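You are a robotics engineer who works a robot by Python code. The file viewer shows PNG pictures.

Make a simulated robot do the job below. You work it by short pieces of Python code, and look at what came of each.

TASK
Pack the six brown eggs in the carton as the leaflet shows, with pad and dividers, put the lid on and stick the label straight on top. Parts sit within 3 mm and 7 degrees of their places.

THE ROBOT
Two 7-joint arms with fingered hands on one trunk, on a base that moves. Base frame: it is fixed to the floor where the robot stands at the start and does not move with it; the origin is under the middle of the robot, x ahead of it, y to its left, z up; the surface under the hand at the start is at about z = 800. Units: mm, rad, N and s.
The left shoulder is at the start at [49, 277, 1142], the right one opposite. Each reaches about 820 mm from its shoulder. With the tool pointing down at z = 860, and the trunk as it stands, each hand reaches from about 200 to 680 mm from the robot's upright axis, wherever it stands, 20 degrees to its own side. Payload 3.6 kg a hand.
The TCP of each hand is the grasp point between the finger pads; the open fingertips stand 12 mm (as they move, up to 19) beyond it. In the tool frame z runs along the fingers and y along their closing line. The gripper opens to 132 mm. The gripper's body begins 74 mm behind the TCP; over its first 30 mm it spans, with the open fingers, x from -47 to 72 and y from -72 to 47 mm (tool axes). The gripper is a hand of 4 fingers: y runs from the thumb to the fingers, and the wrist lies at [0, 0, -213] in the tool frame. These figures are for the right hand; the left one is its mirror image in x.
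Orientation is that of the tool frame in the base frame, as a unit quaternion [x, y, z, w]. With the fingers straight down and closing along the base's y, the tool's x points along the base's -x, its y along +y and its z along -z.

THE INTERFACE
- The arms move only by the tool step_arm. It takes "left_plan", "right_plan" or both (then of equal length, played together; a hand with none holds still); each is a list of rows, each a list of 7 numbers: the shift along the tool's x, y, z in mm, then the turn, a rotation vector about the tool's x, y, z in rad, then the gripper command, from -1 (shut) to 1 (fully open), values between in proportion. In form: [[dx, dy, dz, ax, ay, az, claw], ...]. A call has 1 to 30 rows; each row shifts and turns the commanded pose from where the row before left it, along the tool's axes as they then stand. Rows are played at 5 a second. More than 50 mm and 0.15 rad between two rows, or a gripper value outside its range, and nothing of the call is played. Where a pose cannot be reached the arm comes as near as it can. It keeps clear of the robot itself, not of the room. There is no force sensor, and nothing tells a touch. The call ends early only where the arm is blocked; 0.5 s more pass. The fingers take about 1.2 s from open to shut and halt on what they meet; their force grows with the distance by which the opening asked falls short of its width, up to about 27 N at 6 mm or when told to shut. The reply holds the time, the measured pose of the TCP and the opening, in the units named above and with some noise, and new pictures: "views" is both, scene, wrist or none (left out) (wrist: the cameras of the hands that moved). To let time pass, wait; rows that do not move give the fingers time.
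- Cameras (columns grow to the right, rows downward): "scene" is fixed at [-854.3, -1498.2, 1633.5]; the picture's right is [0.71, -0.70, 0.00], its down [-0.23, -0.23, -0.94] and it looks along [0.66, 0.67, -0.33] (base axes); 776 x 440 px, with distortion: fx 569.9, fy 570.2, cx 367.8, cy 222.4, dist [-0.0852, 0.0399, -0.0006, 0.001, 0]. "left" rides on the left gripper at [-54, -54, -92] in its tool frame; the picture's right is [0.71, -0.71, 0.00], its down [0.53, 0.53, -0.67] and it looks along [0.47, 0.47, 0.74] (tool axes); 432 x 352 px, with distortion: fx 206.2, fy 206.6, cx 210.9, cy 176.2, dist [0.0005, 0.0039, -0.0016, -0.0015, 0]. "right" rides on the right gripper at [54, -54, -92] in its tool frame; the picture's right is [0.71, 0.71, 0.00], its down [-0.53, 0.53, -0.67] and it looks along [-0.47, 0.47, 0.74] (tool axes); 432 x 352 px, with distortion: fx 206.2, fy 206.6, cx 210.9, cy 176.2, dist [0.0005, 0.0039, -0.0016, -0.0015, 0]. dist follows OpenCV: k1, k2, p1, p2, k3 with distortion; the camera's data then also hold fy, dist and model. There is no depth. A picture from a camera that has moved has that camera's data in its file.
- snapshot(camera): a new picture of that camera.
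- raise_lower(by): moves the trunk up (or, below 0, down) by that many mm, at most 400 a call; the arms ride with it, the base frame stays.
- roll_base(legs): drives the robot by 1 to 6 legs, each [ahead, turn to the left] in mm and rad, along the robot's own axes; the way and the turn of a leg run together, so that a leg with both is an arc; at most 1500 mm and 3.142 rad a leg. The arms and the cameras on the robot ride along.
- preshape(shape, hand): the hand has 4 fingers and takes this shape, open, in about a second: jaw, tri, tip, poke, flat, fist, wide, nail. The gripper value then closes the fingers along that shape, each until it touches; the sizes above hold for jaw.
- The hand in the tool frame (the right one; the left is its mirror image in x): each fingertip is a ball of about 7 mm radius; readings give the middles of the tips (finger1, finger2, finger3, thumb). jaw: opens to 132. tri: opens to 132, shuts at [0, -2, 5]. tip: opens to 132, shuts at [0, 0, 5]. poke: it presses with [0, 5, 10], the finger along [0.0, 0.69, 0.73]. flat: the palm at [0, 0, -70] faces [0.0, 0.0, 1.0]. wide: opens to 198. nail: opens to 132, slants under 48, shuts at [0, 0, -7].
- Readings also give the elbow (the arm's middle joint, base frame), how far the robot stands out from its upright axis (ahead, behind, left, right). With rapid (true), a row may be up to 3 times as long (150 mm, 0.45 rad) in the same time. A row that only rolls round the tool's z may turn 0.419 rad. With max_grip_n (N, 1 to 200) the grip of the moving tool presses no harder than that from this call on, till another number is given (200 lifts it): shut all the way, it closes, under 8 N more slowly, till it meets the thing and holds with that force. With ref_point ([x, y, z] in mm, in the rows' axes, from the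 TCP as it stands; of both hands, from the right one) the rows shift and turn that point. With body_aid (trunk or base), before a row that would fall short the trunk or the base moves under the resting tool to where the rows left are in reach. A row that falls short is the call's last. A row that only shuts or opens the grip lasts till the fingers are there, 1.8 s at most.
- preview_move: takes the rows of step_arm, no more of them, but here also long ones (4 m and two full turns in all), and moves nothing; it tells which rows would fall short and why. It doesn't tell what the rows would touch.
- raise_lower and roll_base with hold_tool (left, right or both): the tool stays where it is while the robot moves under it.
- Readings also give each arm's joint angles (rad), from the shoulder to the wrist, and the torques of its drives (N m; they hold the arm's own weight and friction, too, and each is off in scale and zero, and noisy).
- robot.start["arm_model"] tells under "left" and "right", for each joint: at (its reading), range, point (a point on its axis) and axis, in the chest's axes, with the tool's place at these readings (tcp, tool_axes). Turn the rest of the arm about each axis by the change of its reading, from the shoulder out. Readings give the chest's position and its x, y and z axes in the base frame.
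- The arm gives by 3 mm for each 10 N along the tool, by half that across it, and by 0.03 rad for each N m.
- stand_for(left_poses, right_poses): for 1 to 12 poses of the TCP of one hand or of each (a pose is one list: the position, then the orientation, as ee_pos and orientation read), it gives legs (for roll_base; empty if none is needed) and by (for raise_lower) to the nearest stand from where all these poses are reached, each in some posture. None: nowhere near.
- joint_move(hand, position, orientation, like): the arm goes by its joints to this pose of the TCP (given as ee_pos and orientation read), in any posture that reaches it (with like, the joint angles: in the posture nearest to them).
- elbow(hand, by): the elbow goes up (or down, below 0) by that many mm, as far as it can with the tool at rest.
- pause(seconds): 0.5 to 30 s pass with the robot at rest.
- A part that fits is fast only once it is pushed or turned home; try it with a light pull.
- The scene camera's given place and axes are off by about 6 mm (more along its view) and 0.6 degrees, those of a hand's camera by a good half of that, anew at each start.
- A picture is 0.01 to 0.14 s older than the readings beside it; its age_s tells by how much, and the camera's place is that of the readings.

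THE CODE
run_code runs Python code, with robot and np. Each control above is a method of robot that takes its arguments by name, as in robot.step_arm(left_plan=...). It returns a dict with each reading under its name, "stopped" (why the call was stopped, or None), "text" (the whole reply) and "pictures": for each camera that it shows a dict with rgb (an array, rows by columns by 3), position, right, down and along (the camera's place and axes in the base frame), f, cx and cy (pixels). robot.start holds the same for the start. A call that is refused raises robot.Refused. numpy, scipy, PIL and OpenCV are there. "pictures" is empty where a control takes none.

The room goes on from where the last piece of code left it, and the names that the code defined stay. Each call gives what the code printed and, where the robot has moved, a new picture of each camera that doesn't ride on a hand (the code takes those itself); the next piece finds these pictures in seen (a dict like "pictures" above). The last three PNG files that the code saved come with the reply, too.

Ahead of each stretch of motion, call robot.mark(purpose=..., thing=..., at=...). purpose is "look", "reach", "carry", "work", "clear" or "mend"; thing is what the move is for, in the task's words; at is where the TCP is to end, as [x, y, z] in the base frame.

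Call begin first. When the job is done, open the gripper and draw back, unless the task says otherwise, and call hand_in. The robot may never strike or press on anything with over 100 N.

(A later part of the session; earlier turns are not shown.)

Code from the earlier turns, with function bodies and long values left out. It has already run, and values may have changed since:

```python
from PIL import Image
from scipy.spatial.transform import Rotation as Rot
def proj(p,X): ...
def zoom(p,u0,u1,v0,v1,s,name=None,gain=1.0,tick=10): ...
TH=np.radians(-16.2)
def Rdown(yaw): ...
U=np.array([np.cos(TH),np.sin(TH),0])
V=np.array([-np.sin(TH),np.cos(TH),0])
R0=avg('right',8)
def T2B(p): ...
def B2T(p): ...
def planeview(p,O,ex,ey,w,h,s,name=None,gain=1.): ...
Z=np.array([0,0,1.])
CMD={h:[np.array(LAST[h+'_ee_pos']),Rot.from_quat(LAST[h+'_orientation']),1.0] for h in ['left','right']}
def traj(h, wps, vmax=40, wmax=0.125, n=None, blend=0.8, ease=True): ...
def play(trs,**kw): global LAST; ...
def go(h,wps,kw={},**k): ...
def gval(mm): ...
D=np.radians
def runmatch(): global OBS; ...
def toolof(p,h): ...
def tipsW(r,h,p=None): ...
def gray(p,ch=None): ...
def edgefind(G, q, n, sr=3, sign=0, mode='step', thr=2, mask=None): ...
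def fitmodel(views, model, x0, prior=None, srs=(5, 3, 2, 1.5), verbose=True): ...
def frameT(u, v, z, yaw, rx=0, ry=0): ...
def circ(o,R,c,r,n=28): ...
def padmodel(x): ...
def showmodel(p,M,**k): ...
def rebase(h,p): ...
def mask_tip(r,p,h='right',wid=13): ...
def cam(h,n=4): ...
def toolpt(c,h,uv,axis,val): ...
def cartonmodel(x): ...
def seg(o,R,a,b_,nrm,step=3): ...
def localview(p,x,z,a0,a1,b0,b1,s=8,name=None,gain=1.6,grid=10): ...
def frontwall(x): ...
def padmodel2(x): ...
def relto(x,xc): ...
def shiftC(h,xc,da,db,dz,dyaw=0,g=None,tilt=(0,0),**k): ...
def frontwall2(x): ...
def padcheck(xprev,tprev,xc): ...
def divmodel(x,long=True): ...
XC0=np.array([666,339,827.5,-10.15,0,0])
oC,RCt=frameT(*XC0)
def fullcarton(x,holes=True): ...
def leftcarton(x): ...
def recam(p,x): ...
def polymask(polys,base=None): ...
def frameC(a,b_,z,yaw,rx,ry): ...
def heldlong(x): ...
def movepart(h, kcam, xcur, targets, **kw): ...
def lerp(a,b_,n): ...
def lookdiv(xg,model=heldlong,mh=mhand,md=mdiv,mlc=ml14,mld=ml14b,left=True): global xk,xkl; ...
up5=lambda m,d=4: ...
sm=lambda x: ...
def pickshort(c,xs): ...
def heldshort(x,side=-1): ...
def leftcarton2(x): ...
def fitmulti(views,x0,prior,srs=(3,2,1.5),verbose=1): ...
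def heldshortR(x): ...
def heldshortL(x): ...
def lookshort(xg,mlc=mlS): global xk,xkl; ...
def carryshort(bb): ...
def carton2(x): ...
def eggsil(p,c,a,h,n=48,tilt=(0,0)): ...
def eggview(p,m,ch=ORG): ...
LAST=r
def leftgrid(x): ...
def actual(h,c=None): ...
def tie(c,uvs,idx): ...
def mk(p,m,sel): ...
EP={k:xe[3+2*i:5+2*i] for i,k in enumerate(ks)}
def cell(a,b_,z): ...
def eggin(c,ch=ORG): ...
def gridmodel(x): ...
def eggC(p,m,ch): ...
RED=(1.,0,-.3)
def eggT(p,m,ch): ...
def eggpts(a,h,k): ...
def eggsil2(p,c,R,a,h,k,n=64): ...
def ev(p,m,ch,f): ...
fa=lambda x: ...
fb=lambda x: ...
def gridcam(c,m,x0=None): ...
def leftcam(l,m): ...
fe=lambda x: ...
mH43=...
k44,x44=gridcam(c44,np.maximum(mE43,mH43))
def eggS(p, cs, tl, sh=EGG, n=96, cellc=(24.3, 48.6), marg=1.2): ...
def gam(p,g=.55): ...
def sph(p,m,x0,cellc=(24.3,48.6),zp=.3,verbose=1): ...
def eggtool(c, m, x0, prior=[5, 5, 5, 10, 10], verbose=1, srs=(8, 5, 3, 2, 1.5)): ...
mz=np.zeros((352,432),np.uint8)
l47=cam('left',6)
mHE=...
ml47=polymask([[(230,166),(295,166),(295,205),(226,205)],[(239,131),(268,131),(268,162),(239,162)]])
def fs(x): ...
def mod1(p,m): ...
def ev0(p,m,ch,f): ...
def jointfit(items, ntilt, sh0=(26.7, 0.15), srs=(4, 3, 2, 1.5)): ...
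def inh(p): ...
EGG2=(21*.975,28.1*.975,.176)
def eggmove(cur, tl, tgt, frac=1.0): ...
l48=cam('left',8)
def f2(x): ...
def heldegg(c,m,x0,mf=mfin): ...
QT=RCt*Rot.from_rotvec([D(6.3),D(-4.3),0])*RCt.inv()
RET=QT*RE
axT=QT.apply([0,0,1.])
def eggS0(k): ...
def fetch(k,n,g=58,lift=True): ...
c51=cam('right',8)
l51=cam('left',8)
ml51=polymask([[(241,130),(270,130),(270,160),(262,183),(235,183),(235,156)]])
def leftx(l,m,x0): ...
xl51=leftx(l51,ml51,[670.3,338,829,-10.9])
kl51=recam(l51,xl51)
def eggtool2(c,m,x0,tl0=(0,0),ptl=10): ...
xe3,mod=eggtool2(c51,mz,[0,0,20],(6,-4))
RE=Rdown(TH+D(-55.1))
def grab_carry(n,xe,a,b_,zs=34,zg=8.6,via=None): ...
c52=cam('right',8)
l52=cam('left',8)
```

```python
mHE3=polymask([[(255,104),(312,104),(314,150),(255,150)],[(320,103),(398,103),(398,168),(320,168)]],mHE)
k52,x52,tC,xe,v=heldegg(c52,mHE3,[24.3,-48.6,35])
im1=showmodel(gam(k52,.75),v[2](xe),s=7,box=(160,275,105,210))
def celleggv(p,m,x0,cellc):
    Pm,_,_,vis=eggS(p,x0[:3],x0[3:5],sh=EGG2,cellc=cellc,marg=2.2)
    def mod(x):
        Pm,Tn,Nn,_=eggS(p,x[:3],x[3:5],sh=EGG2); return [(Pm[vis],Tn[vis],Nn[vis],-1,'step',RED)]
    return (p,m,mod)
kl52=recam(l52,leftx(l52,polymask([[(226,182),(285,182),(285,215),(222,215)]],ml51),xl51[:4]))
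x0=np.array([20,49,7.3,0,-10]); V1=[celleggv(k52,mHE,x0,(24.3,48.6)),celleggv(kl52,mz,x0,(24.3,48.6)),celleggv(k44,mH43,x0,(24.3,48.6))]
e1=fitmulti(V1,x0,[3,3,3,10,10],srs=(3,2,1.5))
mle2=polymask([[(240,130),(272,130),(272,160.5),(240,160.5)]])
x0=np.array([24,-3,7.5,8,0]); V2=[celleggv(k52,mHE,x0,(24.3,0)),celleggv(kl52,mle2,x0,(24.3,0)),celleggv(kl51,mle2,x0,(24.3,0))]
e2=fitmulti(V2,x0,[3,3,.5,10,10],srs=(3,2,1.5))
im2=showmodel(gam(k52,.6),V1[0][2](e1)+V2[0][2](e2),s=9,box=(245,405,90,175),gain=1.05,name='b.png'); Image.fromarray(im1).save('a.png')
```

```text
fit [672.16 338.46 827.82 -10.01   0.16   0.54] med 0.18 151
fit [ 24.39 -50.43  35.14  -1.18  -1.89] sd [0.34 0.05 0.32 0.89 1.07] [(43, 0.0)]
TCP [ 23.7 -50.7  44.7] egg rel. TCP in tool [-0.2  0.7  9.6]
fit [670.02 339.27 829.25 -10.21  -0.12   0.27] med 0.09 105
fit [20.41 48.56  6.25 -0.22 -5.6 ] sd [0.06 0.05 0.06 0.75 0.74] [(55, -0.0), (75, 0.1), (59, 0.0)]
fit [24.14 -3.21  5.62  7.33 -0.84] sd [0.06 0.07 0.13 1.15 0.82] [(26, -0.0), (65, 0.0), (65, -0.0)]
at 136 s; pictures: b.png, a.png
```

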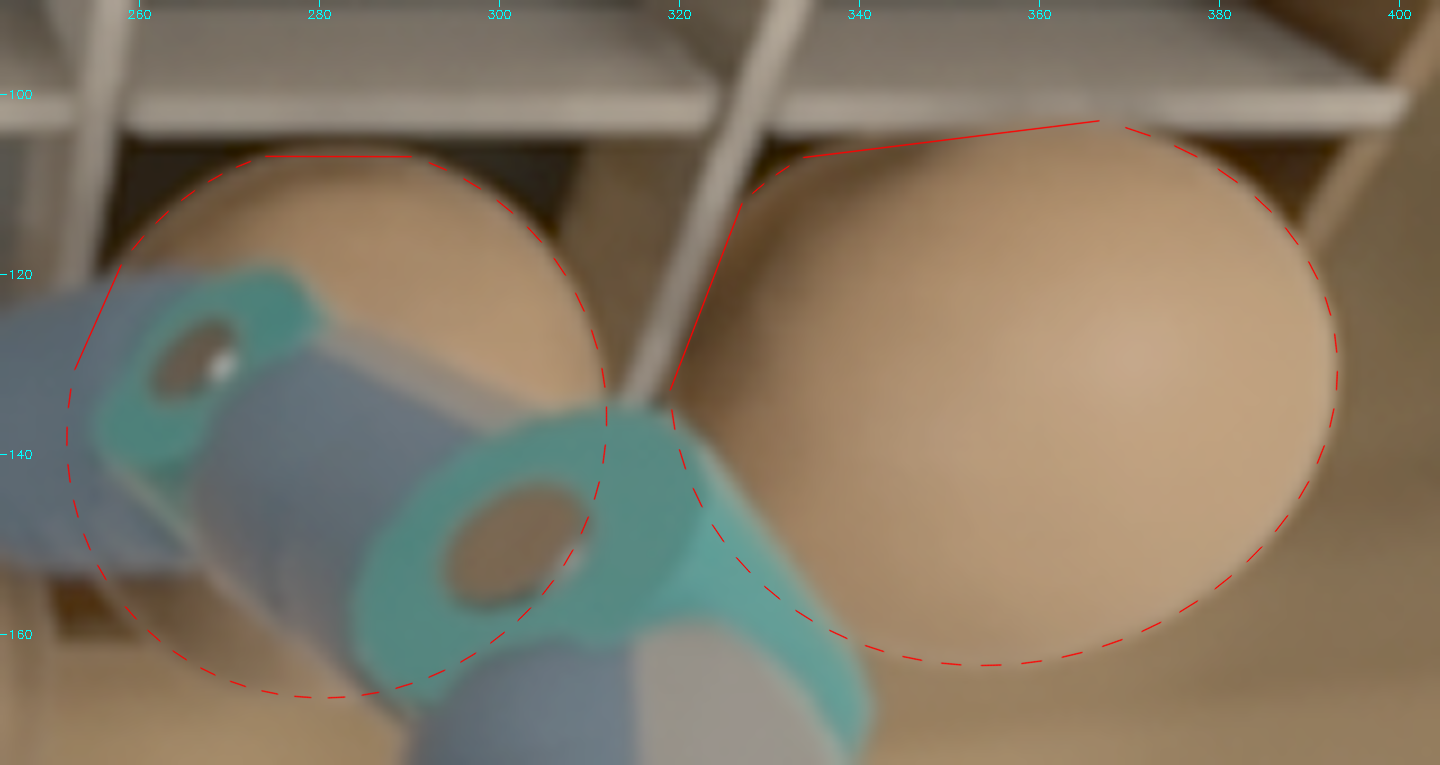

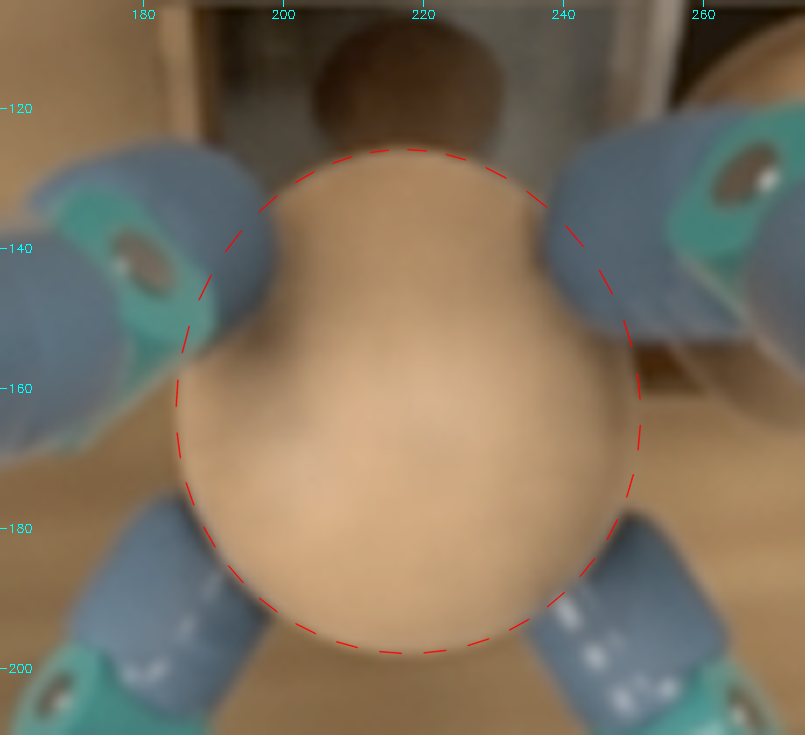

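```python
XCn=[671.9,338.5,827.9,-10.05]
def eggmove(cur,tl,tgt,tlt=(0,0)):
    Rc=frameT(*XCn)[1]
    Q=Rc*Rot.from_rotvec([D(tlt[0]-tl[0]),D(tlt[1]-tl[1]),0])*Rc.inv()
    off=Rc.apply(np.array(cur)-tC); d=Rc.apply(np.array(tgt)-np.array(cur))
    return CMD['right'][0]+d+off-Q.apply(off),Q*CMD['right'][1]
cur=[24.3,-50.4,35.2]
p1,R1_=eggmove(cur,(-1,-1.2),[24.2,-48.5,24]); p2,R2_=eggmove(cur,(-1,-1.2),[24.2,-48.5,9])
go('right',[(p1,R1_,None),(p2,R2_,None)],vmax=8,kw=dict(max_grip_n=2))
c53=cam('right',8)
mHE4=polymask([[(255,116),(345,116),(345,200),(255,200)],[(335,116),(432,116),(432,200),(335,200)]],mHE)
k53,x53,tC,xe,v=heldegg(c53,mHE4,[24.3,-48.6,9]); print(LAST['right_fingertips'])
showmodel(gam(k53,.75),v[2](xe),s=8,box=(160,275,105,210),name='a.png');
```

```text
right t 137.0 T [687.3 287.3 845.9] err [-0.2 -1.1  0.2] rot [-0.1 -0.2 -0.1] gap 37.3 q [1.272, 0.401, -1.049, 1.237, 1.264, -1.623, 0.41] elbow [ 517.   52. 1050.]
fit [670.93 337.57 828.72 -10.01   0.45   0.33] med 0.11 98
fit [ 24.57 -48.01   8.08   0.31   2.14] sd [0.29 0.05 0.28 0.86 0.89] [(46, -0.0)]
TCP [ 23.8 -48.3  17.8] egg rel. TCP in tool [-0.5  0.8  9.7]
[[26.0, -0.3, 5.3], [-0.7, 26.7, 4.9], [-24.9, 0.2, 6.8], [-0.5, -24.2, 5.4]]
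at 137 s; pictures: scene, a.png
```

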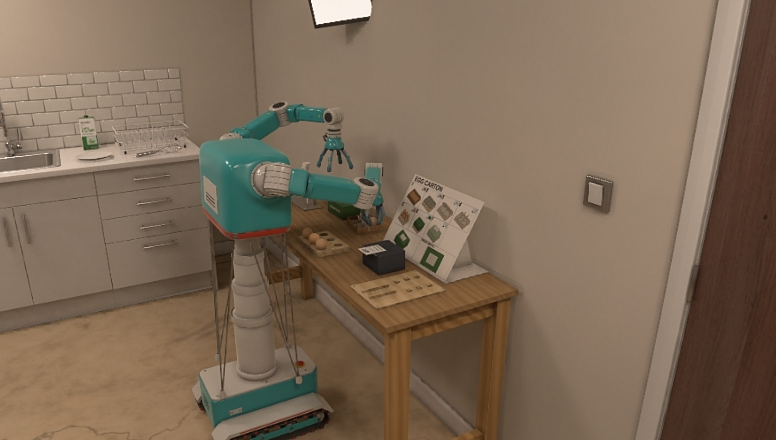

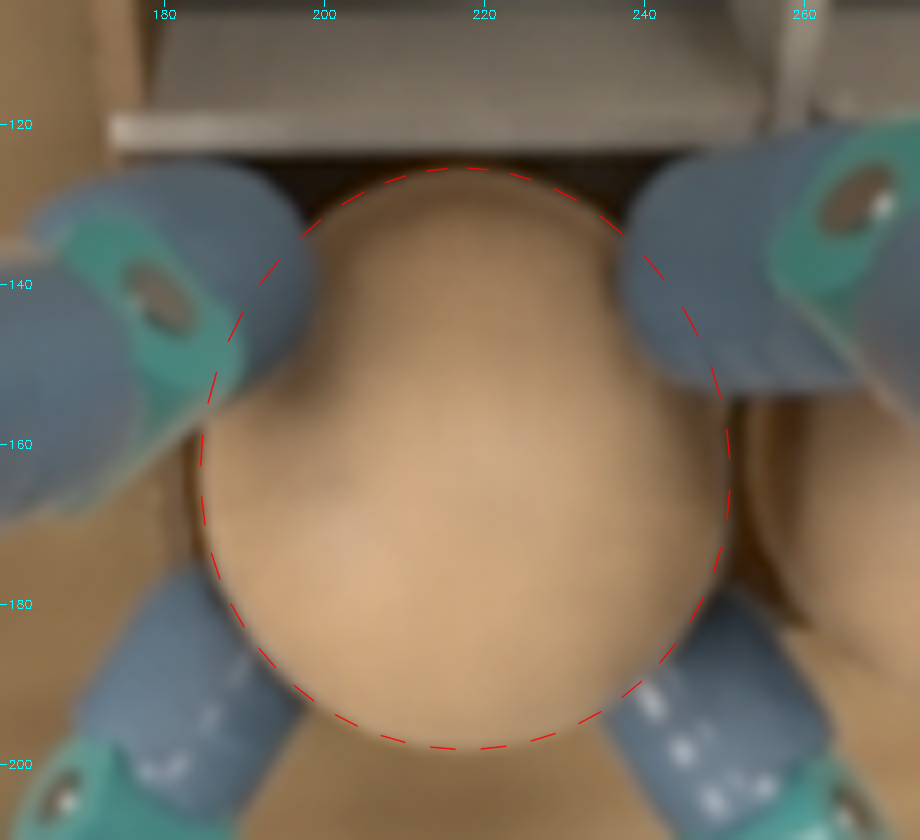

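```python
Rc=frameT(*XCn)[1]
go('right',[(CMD['right'][0]+Rc.apply([-.1,-.4,-3.3]),None,None)],n=2,kw=dict(max_grip_n=1))
c54=cam('right',8)
k54,x54,tC,xe,v=heldegg(c54,mHE4,[24.3,-48.6,6]); print(LAST['right_fingertips'],LAST['right_joint torques'])
showmodel(gam(k54,.75),v[2](xe),s=8,box=(160,275,105,210),name='a.png');
```

```text
right t 137.7 T [688.7 286.7 843.6] err [ 1.4 -1.2  1.2] rot [-0.1 -0.2 -0.1] gap 37.4 q [1.269, 0.401, -1.051, 1.232, 1.26, -1.62, 0.407] elbow [ 516.   51. 1051.]
fit [671.01 339.66 827.59  -9.86   0.53   0.27] med 0.11 96
fit [ 24.98 -48.48   7.33  -0.31   1.57] sd [0.28 0.05 0.27 0.88 0.86] [(46, -0.0)]
TCP [ 24.4 -48.8  16.3] egg rel. TCP in tool [-0.4  0.6  8.9]
[[26.0, -0.3, 5.3], [-0.7, 26.7, 4.9], [-24.5, 0.4, 5.0], [0.2, -25.1, 5.1]] [12.76, 3.35, 4.21, 1.3, -0.03, -0.11, 0.08]
at 138 s; pictures: scene, a.png
```

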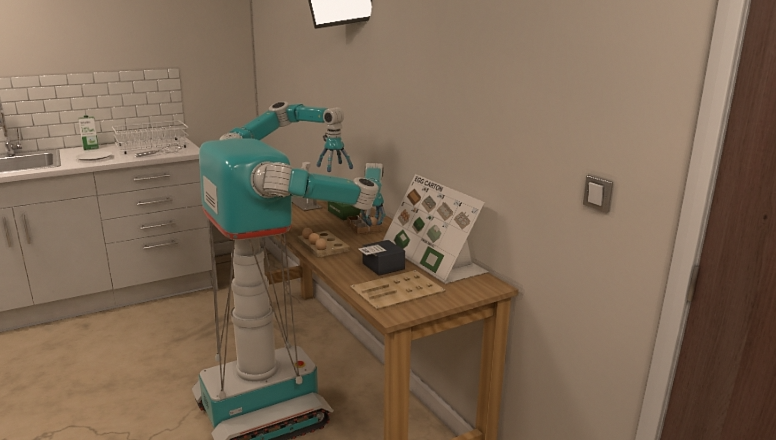

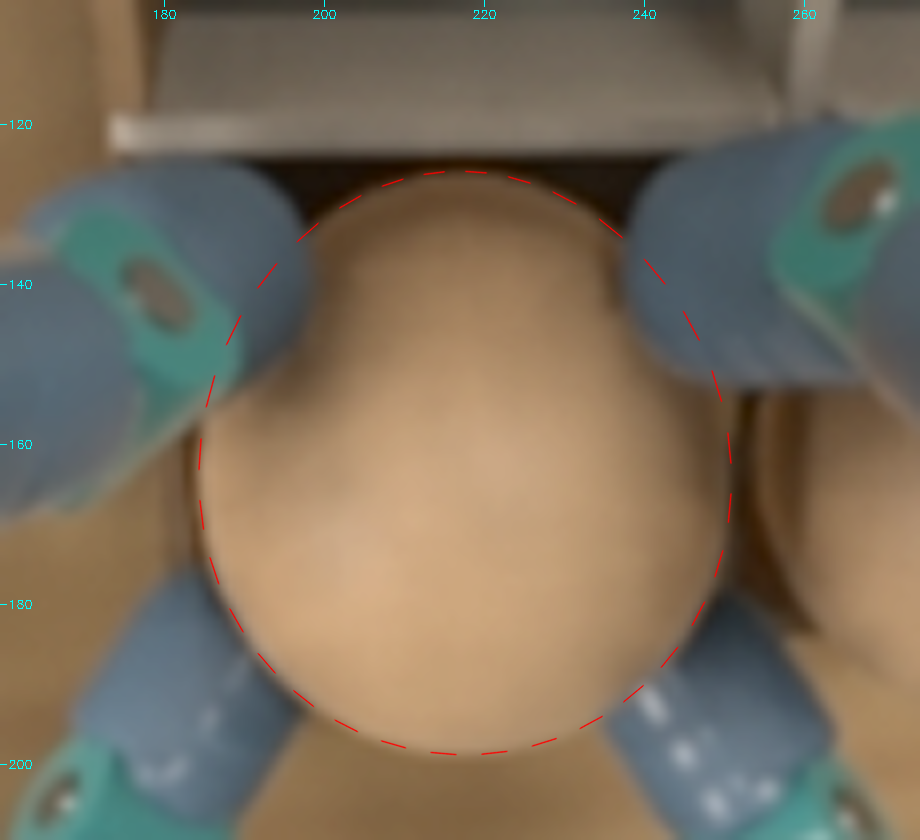

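```python
robot.mark(purpose='clear',thing='egg 3',at=[float(x) for x in cell(24.3,-48.6,60)])
go('right',[(None,None,gval(49))],n=1)
c55=cam('right',8)
mfin3=polymask([[(150,112),(182,112),(192,125),(192,139),(181,153),(150,160)],[(242,125),(251,114),(290,114),(290,156),(253,156),(242,142)]])
k55,x55,tC,xe,v=heldegg(c55,mHE4,[24.3,-48.6,7],mfin3); print(LAST['right_fingertips'],LAST['right_joint torques'])
showmodel(gam(k55,.75),v[2](xe),s=8,box=(160,275,105,210),name='a.png');
```

```text
right t 139.1 T [687.3 285.7 841.9] err [-0.1 -2.3 -0.5] rot [-0.1 -0.2 -0.1] gap 48.6 q [1.267, 0.401, -1.051, 1.236, 1.258, -1.62, 0.41] elbow [ 516.   51. 1051.]
fit [671.05 337.98 828.16  -9.94   0.98   0.28] med 0.14 92
fit [ 23.12 -44.98   8.44  -7.54  -3.26] sd [0.24 0.04 0.24 0.77 0.94] [(56, -0.0)]
TCP [ 23.7 -48.8  15.7] egg rel. TCP in tool [3.  2.3 7.3]
[[31.4, -0.4, 4.4], [-0.1, 31.3, 5.0], [-31.3, 0.4, 4.1], [0.2, -30.7, 4.9]] [13.28, 4.72, 4.21, 1.57, -0.15, -0.23, 0.13]
at 140 s; pictures: scene, a.png
```

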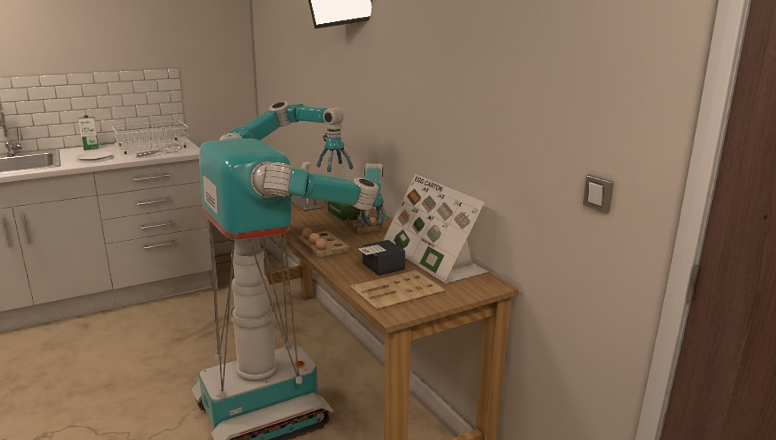

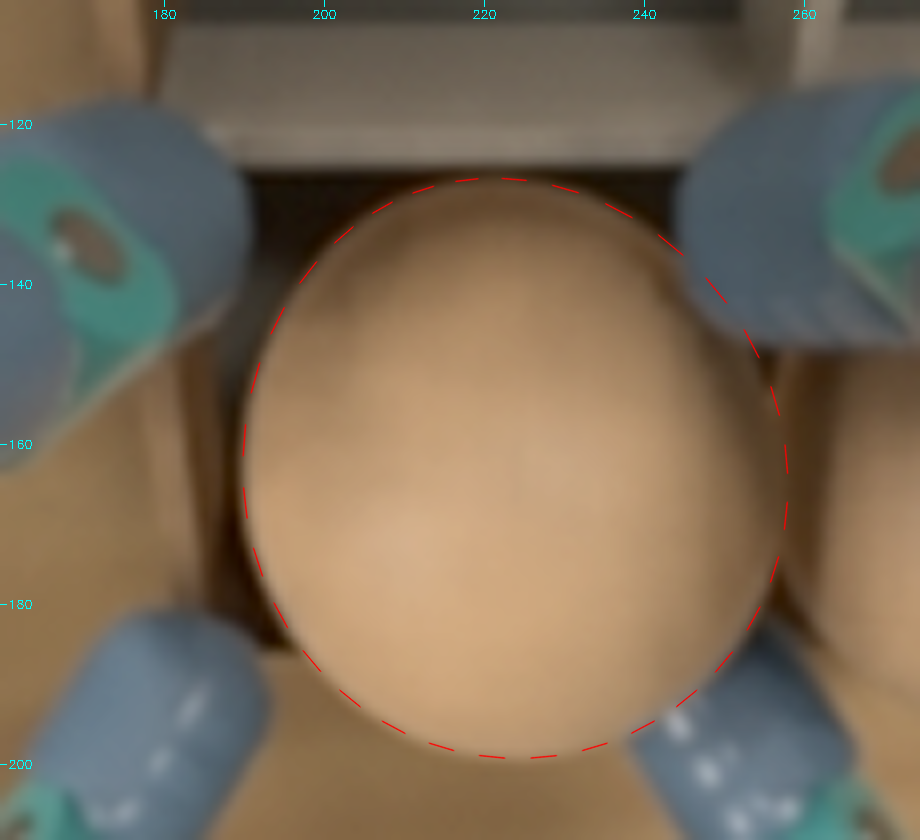

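```python
robot.mark(purpose='mend',thing='egg 3',at=[float(x) for x in cell(24.3,-45.8,16)])
go('right',[(CMD['right'][0]+Rc.apply([0.2,3.6,0.6]),None,gval(45))],n=2)
go('right',[(None,None,-1)],n=1,kw=dict(max_grip_n=3))
c56=cam('right',8)
k56,x56,tC,xe,v=heldegg(c56,mHE4,[24.3,-45,7]); print(LAST['right_fingertips'])
showmodel(gam(k56,.75),v[2](xe),s=8,box=(160,275,105,210),name='a.png');
```

```text
right t 140.4 T [689.1 290.1 842.9] err [ 0.9 -1.4 -0.1] rot [-0.1 -0.2 -0.1] gap 45.3 q [1.274, 0.389, -1.052, 1.216, 1.258, -1.618, 0.405] elbow [ 515.   56. 1051.]
right t 141.3 T [689.  291.1 841.4] err [ 0.8 -0.4 -1.6] rot [-0.  -0.1  0. ] gap 37.7 q [1.272, 0.389, -1.052, 1.216, 1.258, -1.616, 0.405] elbow [ 515.   56. 1051.]
fit [670.42 337.53 828.02  -9.85   0.94   0.27] med 0.11 99
fit [ 24.75 -45.77   8.18  -6.66   1.  ] sd [0.31 0.05 0.29 0.91 0.97] [(44, -0.0)]
TCP [ 24.6 -44.9  15.1] egg rel. TCP in tool [-0.8 -0.5  6.9]
[[25.2, -0.2, 5.0], [0.0, 25.8, 5.0], [-26.9, -0.7, 5.2], [0.1, -23.9, 5.4]]
at 141 s; pictures: scene, a.png
```

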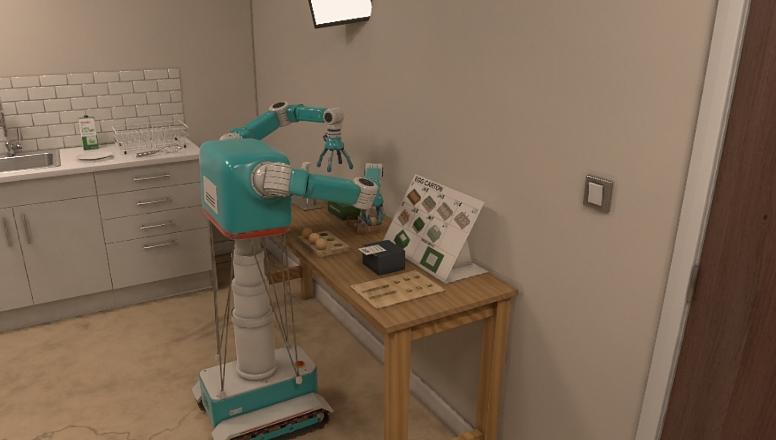

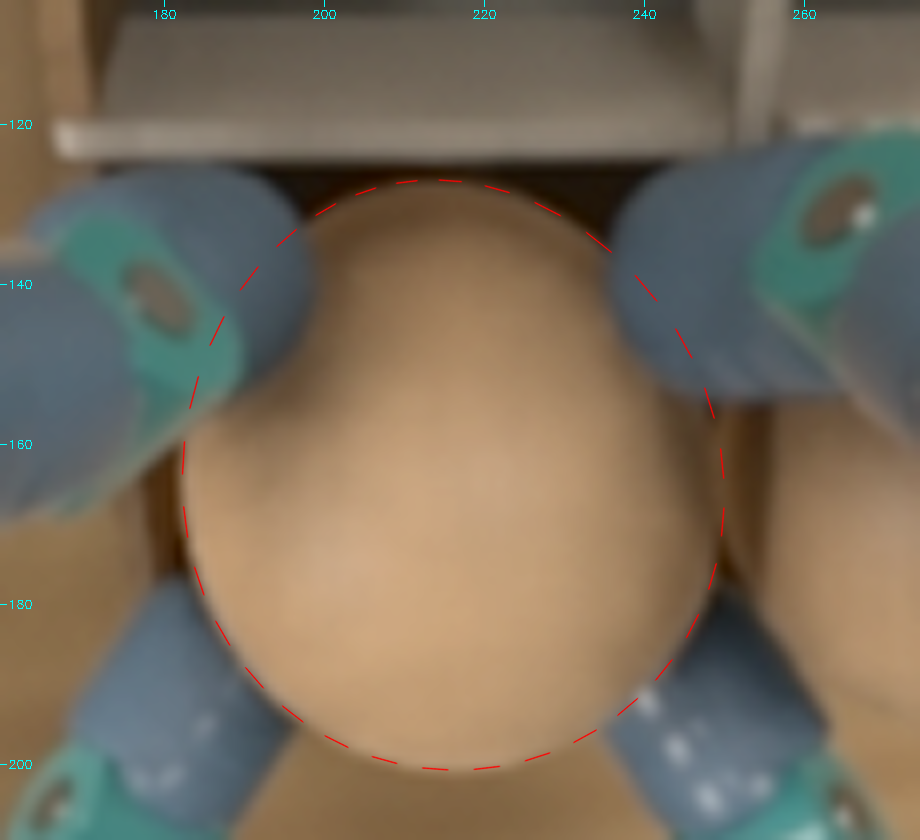

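```python
p1,R1_=eggmove([24.75,-45.8,8.0],(-6.7,0.4),[24.5,-45.8,8.4],(-2.7,0))
go('right',[(p1,R1_,None)],n=3)
c57=cam('right',8)
mHE4=polymask([[(262,126),(345,126),(345,200),(262,200)],[(335,124),(432,124),(432,200),(335,200)]],mHE)
k57,x57,tC,xe,v=heldegg(c57,mHE4,[24.3,-45.8,7.5]); print(LAST['right_fingertips'])
showmodel(gam(k57,.75),v[2](xe),s=8,box=(160,275,105,210),name='a.png')
showmodel(gam(k57,.75),gridmodel(np.r_[XC0[:4],0,0]),s=4,box=(140,432,0,200),name='b.png');
```

```text
right t 142.3 T [686.8 289.7 840.8] err [-1.  -1.3 -2.6] rot [ 0.1 -0.2 -0. ] gap 37.7 q [1.234, 0.429, -1.021, 1.283, 1.26, -1.573, 0.41] elbow [ 513.   41. 1043.]
fit [671.33 339.39 827.39  -9.78   0.39   0.4 ] med 0.2 136
fit [ 23.81 -46.63   8.76  -1.16  -0.  ] sd [0.32 0.06 0.3  1.06 1.07] [(45, 0.0)]
TCP [ 23.6 -46.2  15.8] egg rel. TCP in tool [-0.9 -0.5  7. ]
[[25.2, -0.2, 5.0], [0.0, 25.8, 5.0], [-26.9, -0.7, 5.2], [0.1, -23.9, 5.4]]
at 142 s; pictures: scene, a.png, b.png
```

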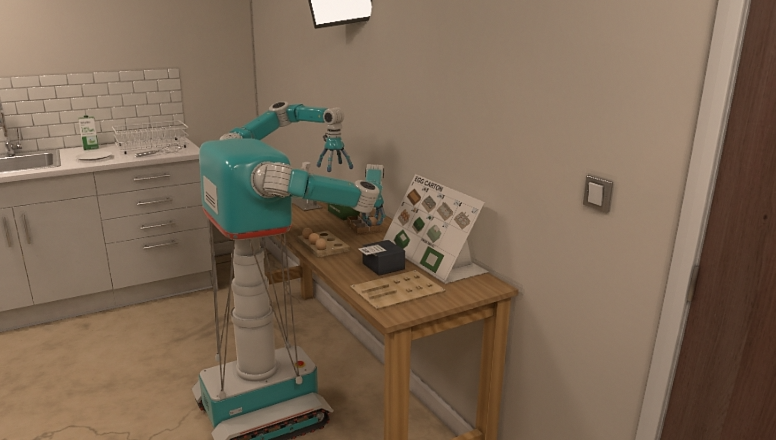

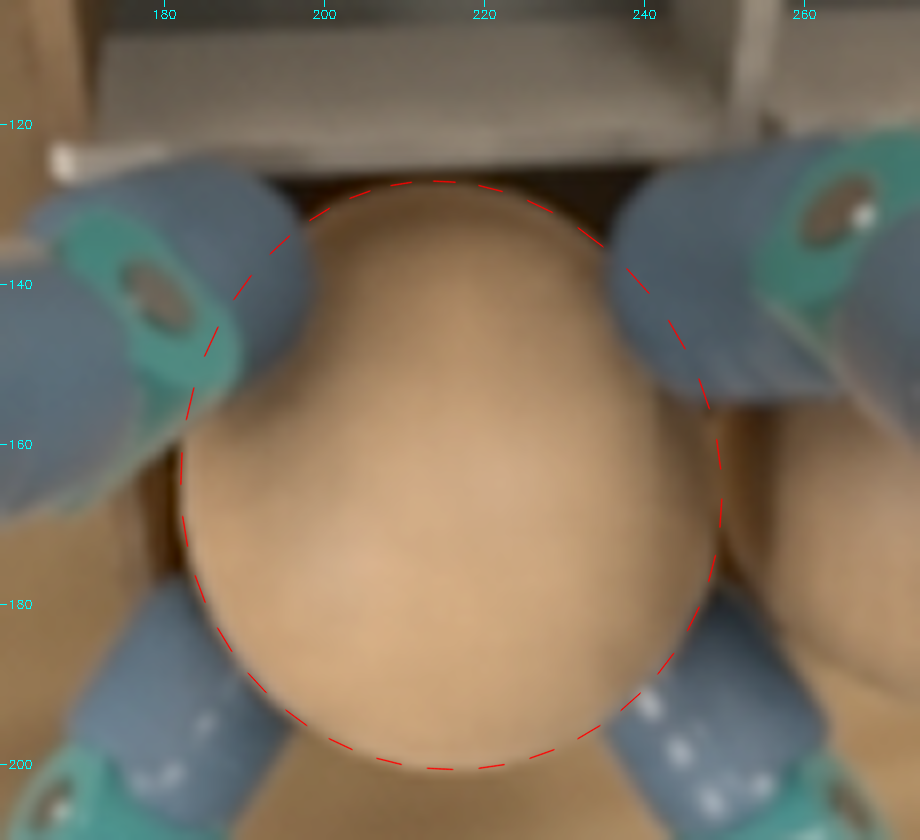

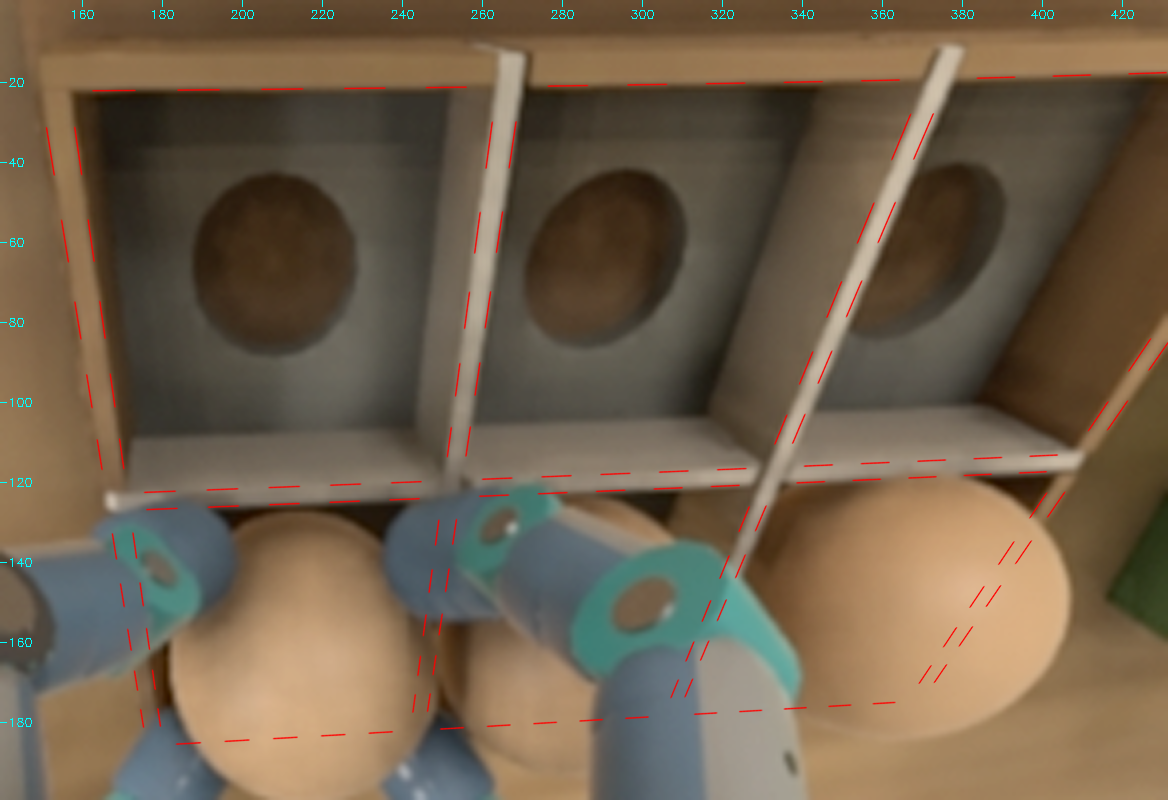

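```python
go('right',[(CMD['right'][0]+Rc.apply([0.3,0.9,-0.8]),None,None)],n=1,kw=dict(max_grip_n=1))
robot.mark(purpose='clear',thing='egg 3',at=[float(x) for x in cell(24.3,-46,60)])
go('right',[(None,None,gval(48))],n=1)
c58=cam('right',8)
k58,x58,tC,xe,v=heldegg(c58,mHE4,[24.3,-45.5,7.5],mfin3); print(LAST['right_fingertips'])
showmodel(gam(k58,.75),v[2](xe),s=8,box=(160,275,105,210),name='a.png');
```

```text
right t 143.0 T [688.7 291.4 841.9] err [ 0.5 -0.4 -0.7] rot [ 0.1 -0.2 -0. ] gap 37.8 q [1.236, 0.426, -1.021, 1.276, 1.26, -1.571, 0.408] elbow [ 512.   43. 1041.]
right t 144.5 T [687.8 293.3 843.3] err [-0.5  1.5  0.7] rot [ 0.1 -0.2 -0. ] gap 49.2 q [1.237, 0.424, -1.021, 1.278, 1.26, -1.573, 0.408] elbow [ 512.   43. 1041.]
fit [671.42 337.72 827.79  -9.78   0.41   0.4 ] med 0.19 132
fit [ 25.29 -45.54   8.48  -1.48   3.29] sd [0.24 0.04 0.22 0.63 0.75] [(58, -0.0)]
TCP [ 22.8 -44.   16.4] egg rel. TCP in tool [-3.3  0.2  7.8]
[[30.5, 0.0, 6.1], [0.4, 30.5, 4.7], [-29.9, 0.6, 4.1], [-0.4, -31.2, 4.4]]
at 144 s; pictures: scene, a.png
```

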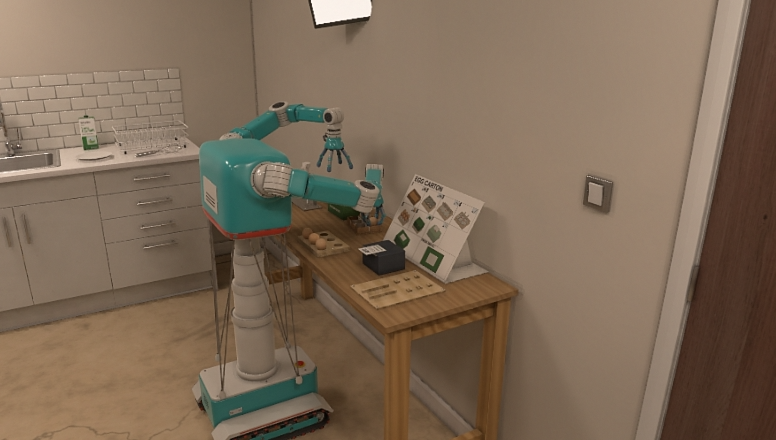

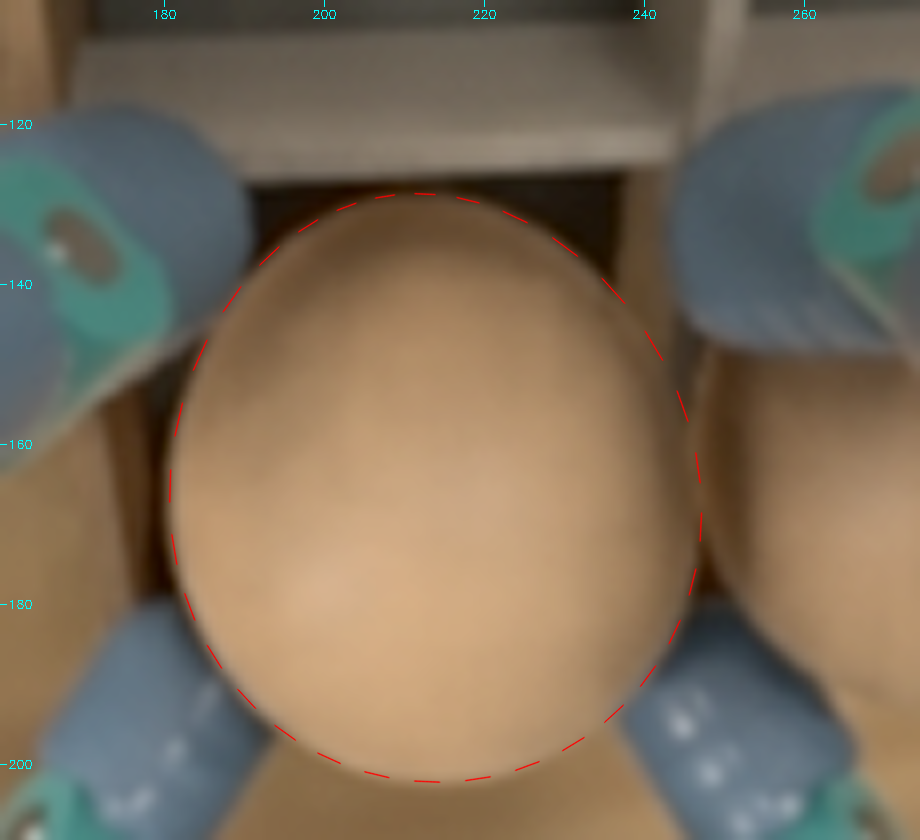

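```python
CMD['right'][0]=cell(*tC)
p0=CMD['right'][0].copy(); g=CMD['right'][2]; R=CMD['right'][1]
tr=[(p0+Rc.apply([-1.3,-.3,0.5]),R,g),(p0+Rc.apply([-1.3,-.3,4]),R,g),(p0+Rc.apply([-1,-.3,11]),R,g),(p0+Rc.apply([-.5,0,21]),R,g),(p0+Rc.apply([0,2,30]),R,g),(cell(24.1,-28,50),R,g),(cell(24.1,-12,50),R,g),(cell(24.1,-5,47),R,g),(cell(24.1,-4.6,43),R,g)]
play({'right':tr})
c59=cam('right',8); l59=cam('left',8)
zoom(c59,0,432,0,352,2,'a.png',1.3,20); zoom(l59,190,300,100,210,8,'b.png',1.4,10);
```

```text
right t 146.8 T [696.3 330.  868.2] err [ 1.5  0.2 -2.7] rot [ 0.1 -0.2 -0. ] gap 46.1 q [1.325, 0.321, -1.005, 1.147, 1.271, -1.599, 0.405] elbow [ 522.   81. 1061.]
at 147 s; pictures: scene, a.png, b.png
```

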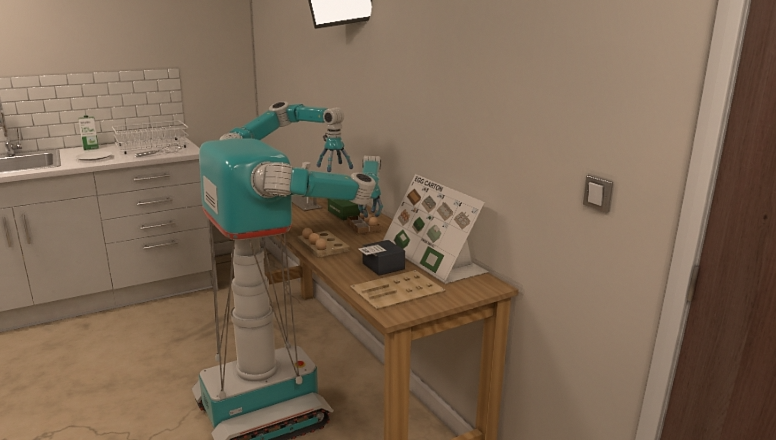

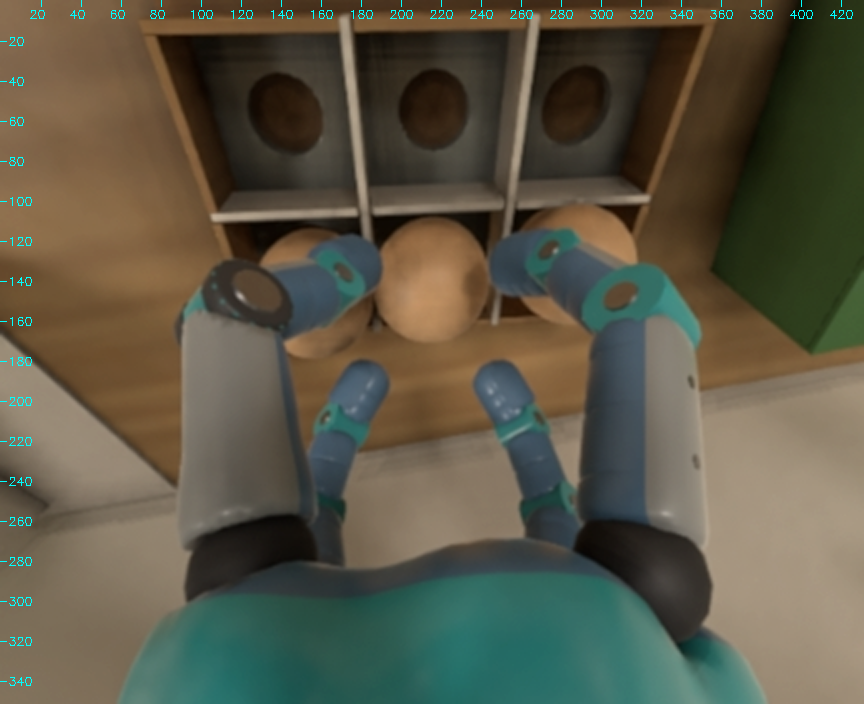

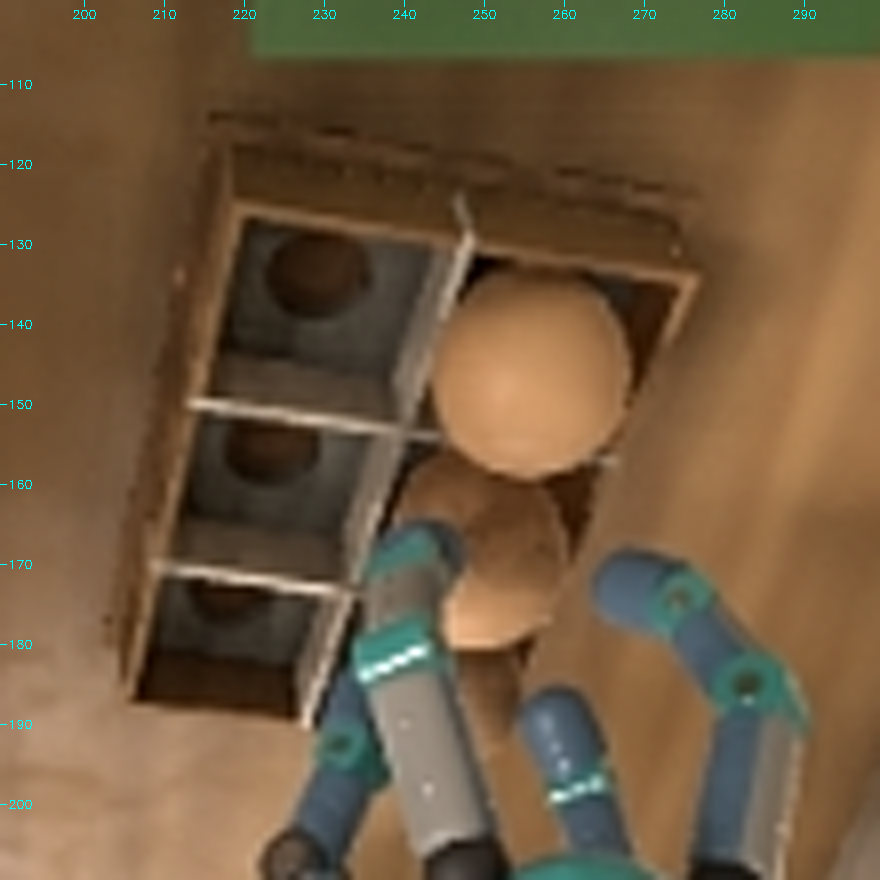

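```python
mH59=polymask([[(85,352),(85,160),(96,135),(118,126),(150,124),(176,114),(190,124),(191,142),(178,156),(142,170),(150,230),(160,195),(178,178),(196,186),(175,260),(258,260),(235,188),(250,178),(270,195),(285,230),(290,166),(250,148),(243,138),(244,120),(262,111),(288,112),(300,128),(325,130),(352,165),(358,352)]])
mE59=polymask([[(125,110),(190,110),(190,182),(125,182)],[(185,106),(246,106),(246,174),(185,174)],[(256,98),(322,98),(322,165),(256,165)]],mH59)
k59,x59=gridcam(c59,mE59); tC=frameT(*x59)[1].inv().apply(toolof(c59['raw'],'right')[0]-frameT(*x59)[0]); print('TCP',tC.round(1))
M=[]
for x0,cc,pr in (([24,-3.2,7.5,7,0],(24.3,0),[3,3,3,10,10]),([25.5,-45.5,7.5,-2,3],(24.3,-48.6),[3,3,.5,10,10]),([20.4,48.6,7.5,0,-6],(24.3,48.6),[3,3,.5,10,10])):
    x0=np.array(x0,float); v=celleggv(k59,mH59,x0,cc); e=fitmulti([v],x0,pr,srs=(4,3,2,1.5)); M+=v[2](e)
showmodel(gam(k59,.65),M,s=7,box=(110,330,90,190),gain=1.05,name='a.png');
```

```text
fit [672.42 336.47 826.93  -9.37   0.38   0.19] med 0.16 154
TCP [24.2 -4.8 41.4]
fit [23.16 -3.05  7.55 11.36 -1.84] sd [0.24 0.06 0.33 0.81 1.19] [(72, -0.0)]
fit [ 26.96 -44.95   7.69  -3.03   6.46] sd [0.35 0.12 0.41 1.13 1.04] [(36, -0.0)]
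fit [ 19.21  47.27   7.5   -0.22 -11.33] sd [0.27 0.41 0.38 2.53 4.03] [(24, -0.0)]
at 147 s; pictures: a.png
```

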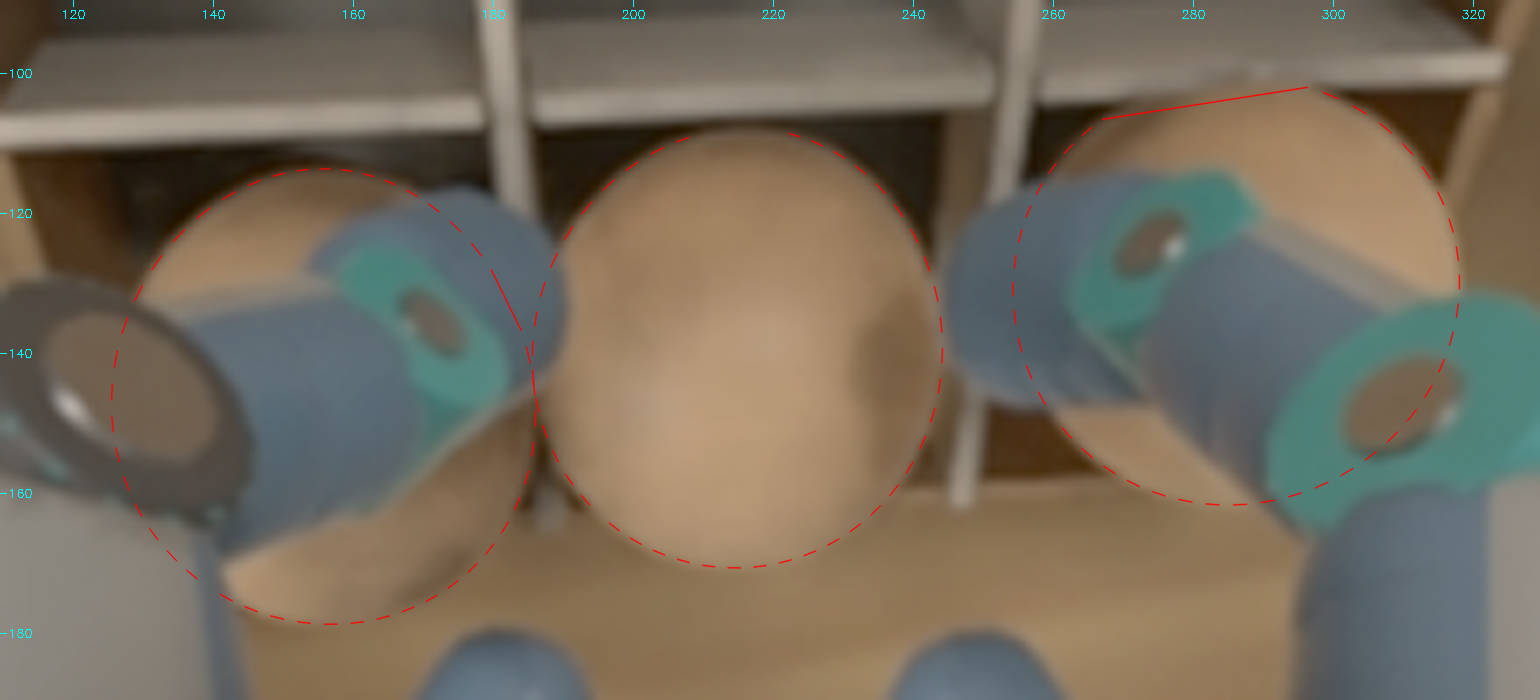

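```python
Xl=T2B([641+.55*130,-60,930])
for k,v_ in list(globals().items()):
    if isinstance(v_,dict) and 'rgb' in v_ and 'position' in v_ and k[0] not in 'kt':
        d=Xl-v_['position']
        if d@np.array(v_['along'])>50:
            q=proj(v_,Xl)[0]
            if 0<q[0]<v_['rgb'].shape[1] and 0<q[1]<v_['rgb'].shape[0]: print(k,q.round(),np.linalg.norm(d).round(),end=' | ')
```

```text
S0 [425. 228.] 2086.0 | R0 [147. 181.] 324.0 | R1 [386. 252.] 421.0 | L1 [301. 273.] 562.0 | S1 [425. 228.] 2086.0 | R2 [248. 261.] 362.0 | L2 [242. 297.] 681.0 | S2 [425. 228.] 2086.0 | S3 [425. 228.] 2086.0 | cL1 [300. 272.] 560.0 | cL2 [241. 296.] 679.0 | l8 [241. 296.] 680.0 | l9 [241. 296.] 680.0 | l10 [241. 296.] 680.0 | l11 [241. 296.] 680.0 | cR1 [386. 252.] 428.0 | cR0 [150. 182.] 327.0 | cR2 [249. 261.] 367.0 | l14 [241. 296.] 680.0 | l19 [241. 296.] 680.0 | l21 [241. 296.] 680.0 | l25 [241. 296.] 680.0 | c30 [  9. 340.] 496.0 | l30 [241. 296.] 680.0 | l34 [241. 296.] 680.0 | l36 [241. 296.] 680.0 | l37 [241. 296.] 680.0 | S37 [425. 228.] 2086.0 | l38 [241. 296.] 680.0 | l39 [241. 296.] 680.0 | l40 [241. 296.] 678.0 | l42 [241. 297.] 680.0 | l43 [241. 297.] 679.0 | l44 [241. 297.] 679.0 | l45 [241. 297.] 679.0 | l47 [241. 297.] 680.0 | l48 [241. 297.] 680.0 | l51 [241. 297.] 680.0 | l52 [241. 297.] 679.0 | l59 [241. 297.] 680.0 |
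at 147 s; pictures: none, as the robot has not moved
```

```python
ey=-(U*.55+Z)/np.hypot(.55,1); O=T2B([641+.55*270,150,1070])
planeview(R0,O,-V,ey,440,315,4,'a.png',1.3)
zoom(R0,20,280,60,300,6,'b.png',1.3,20);
```

```text
at 147 s; pictures: a.png, b.png
```

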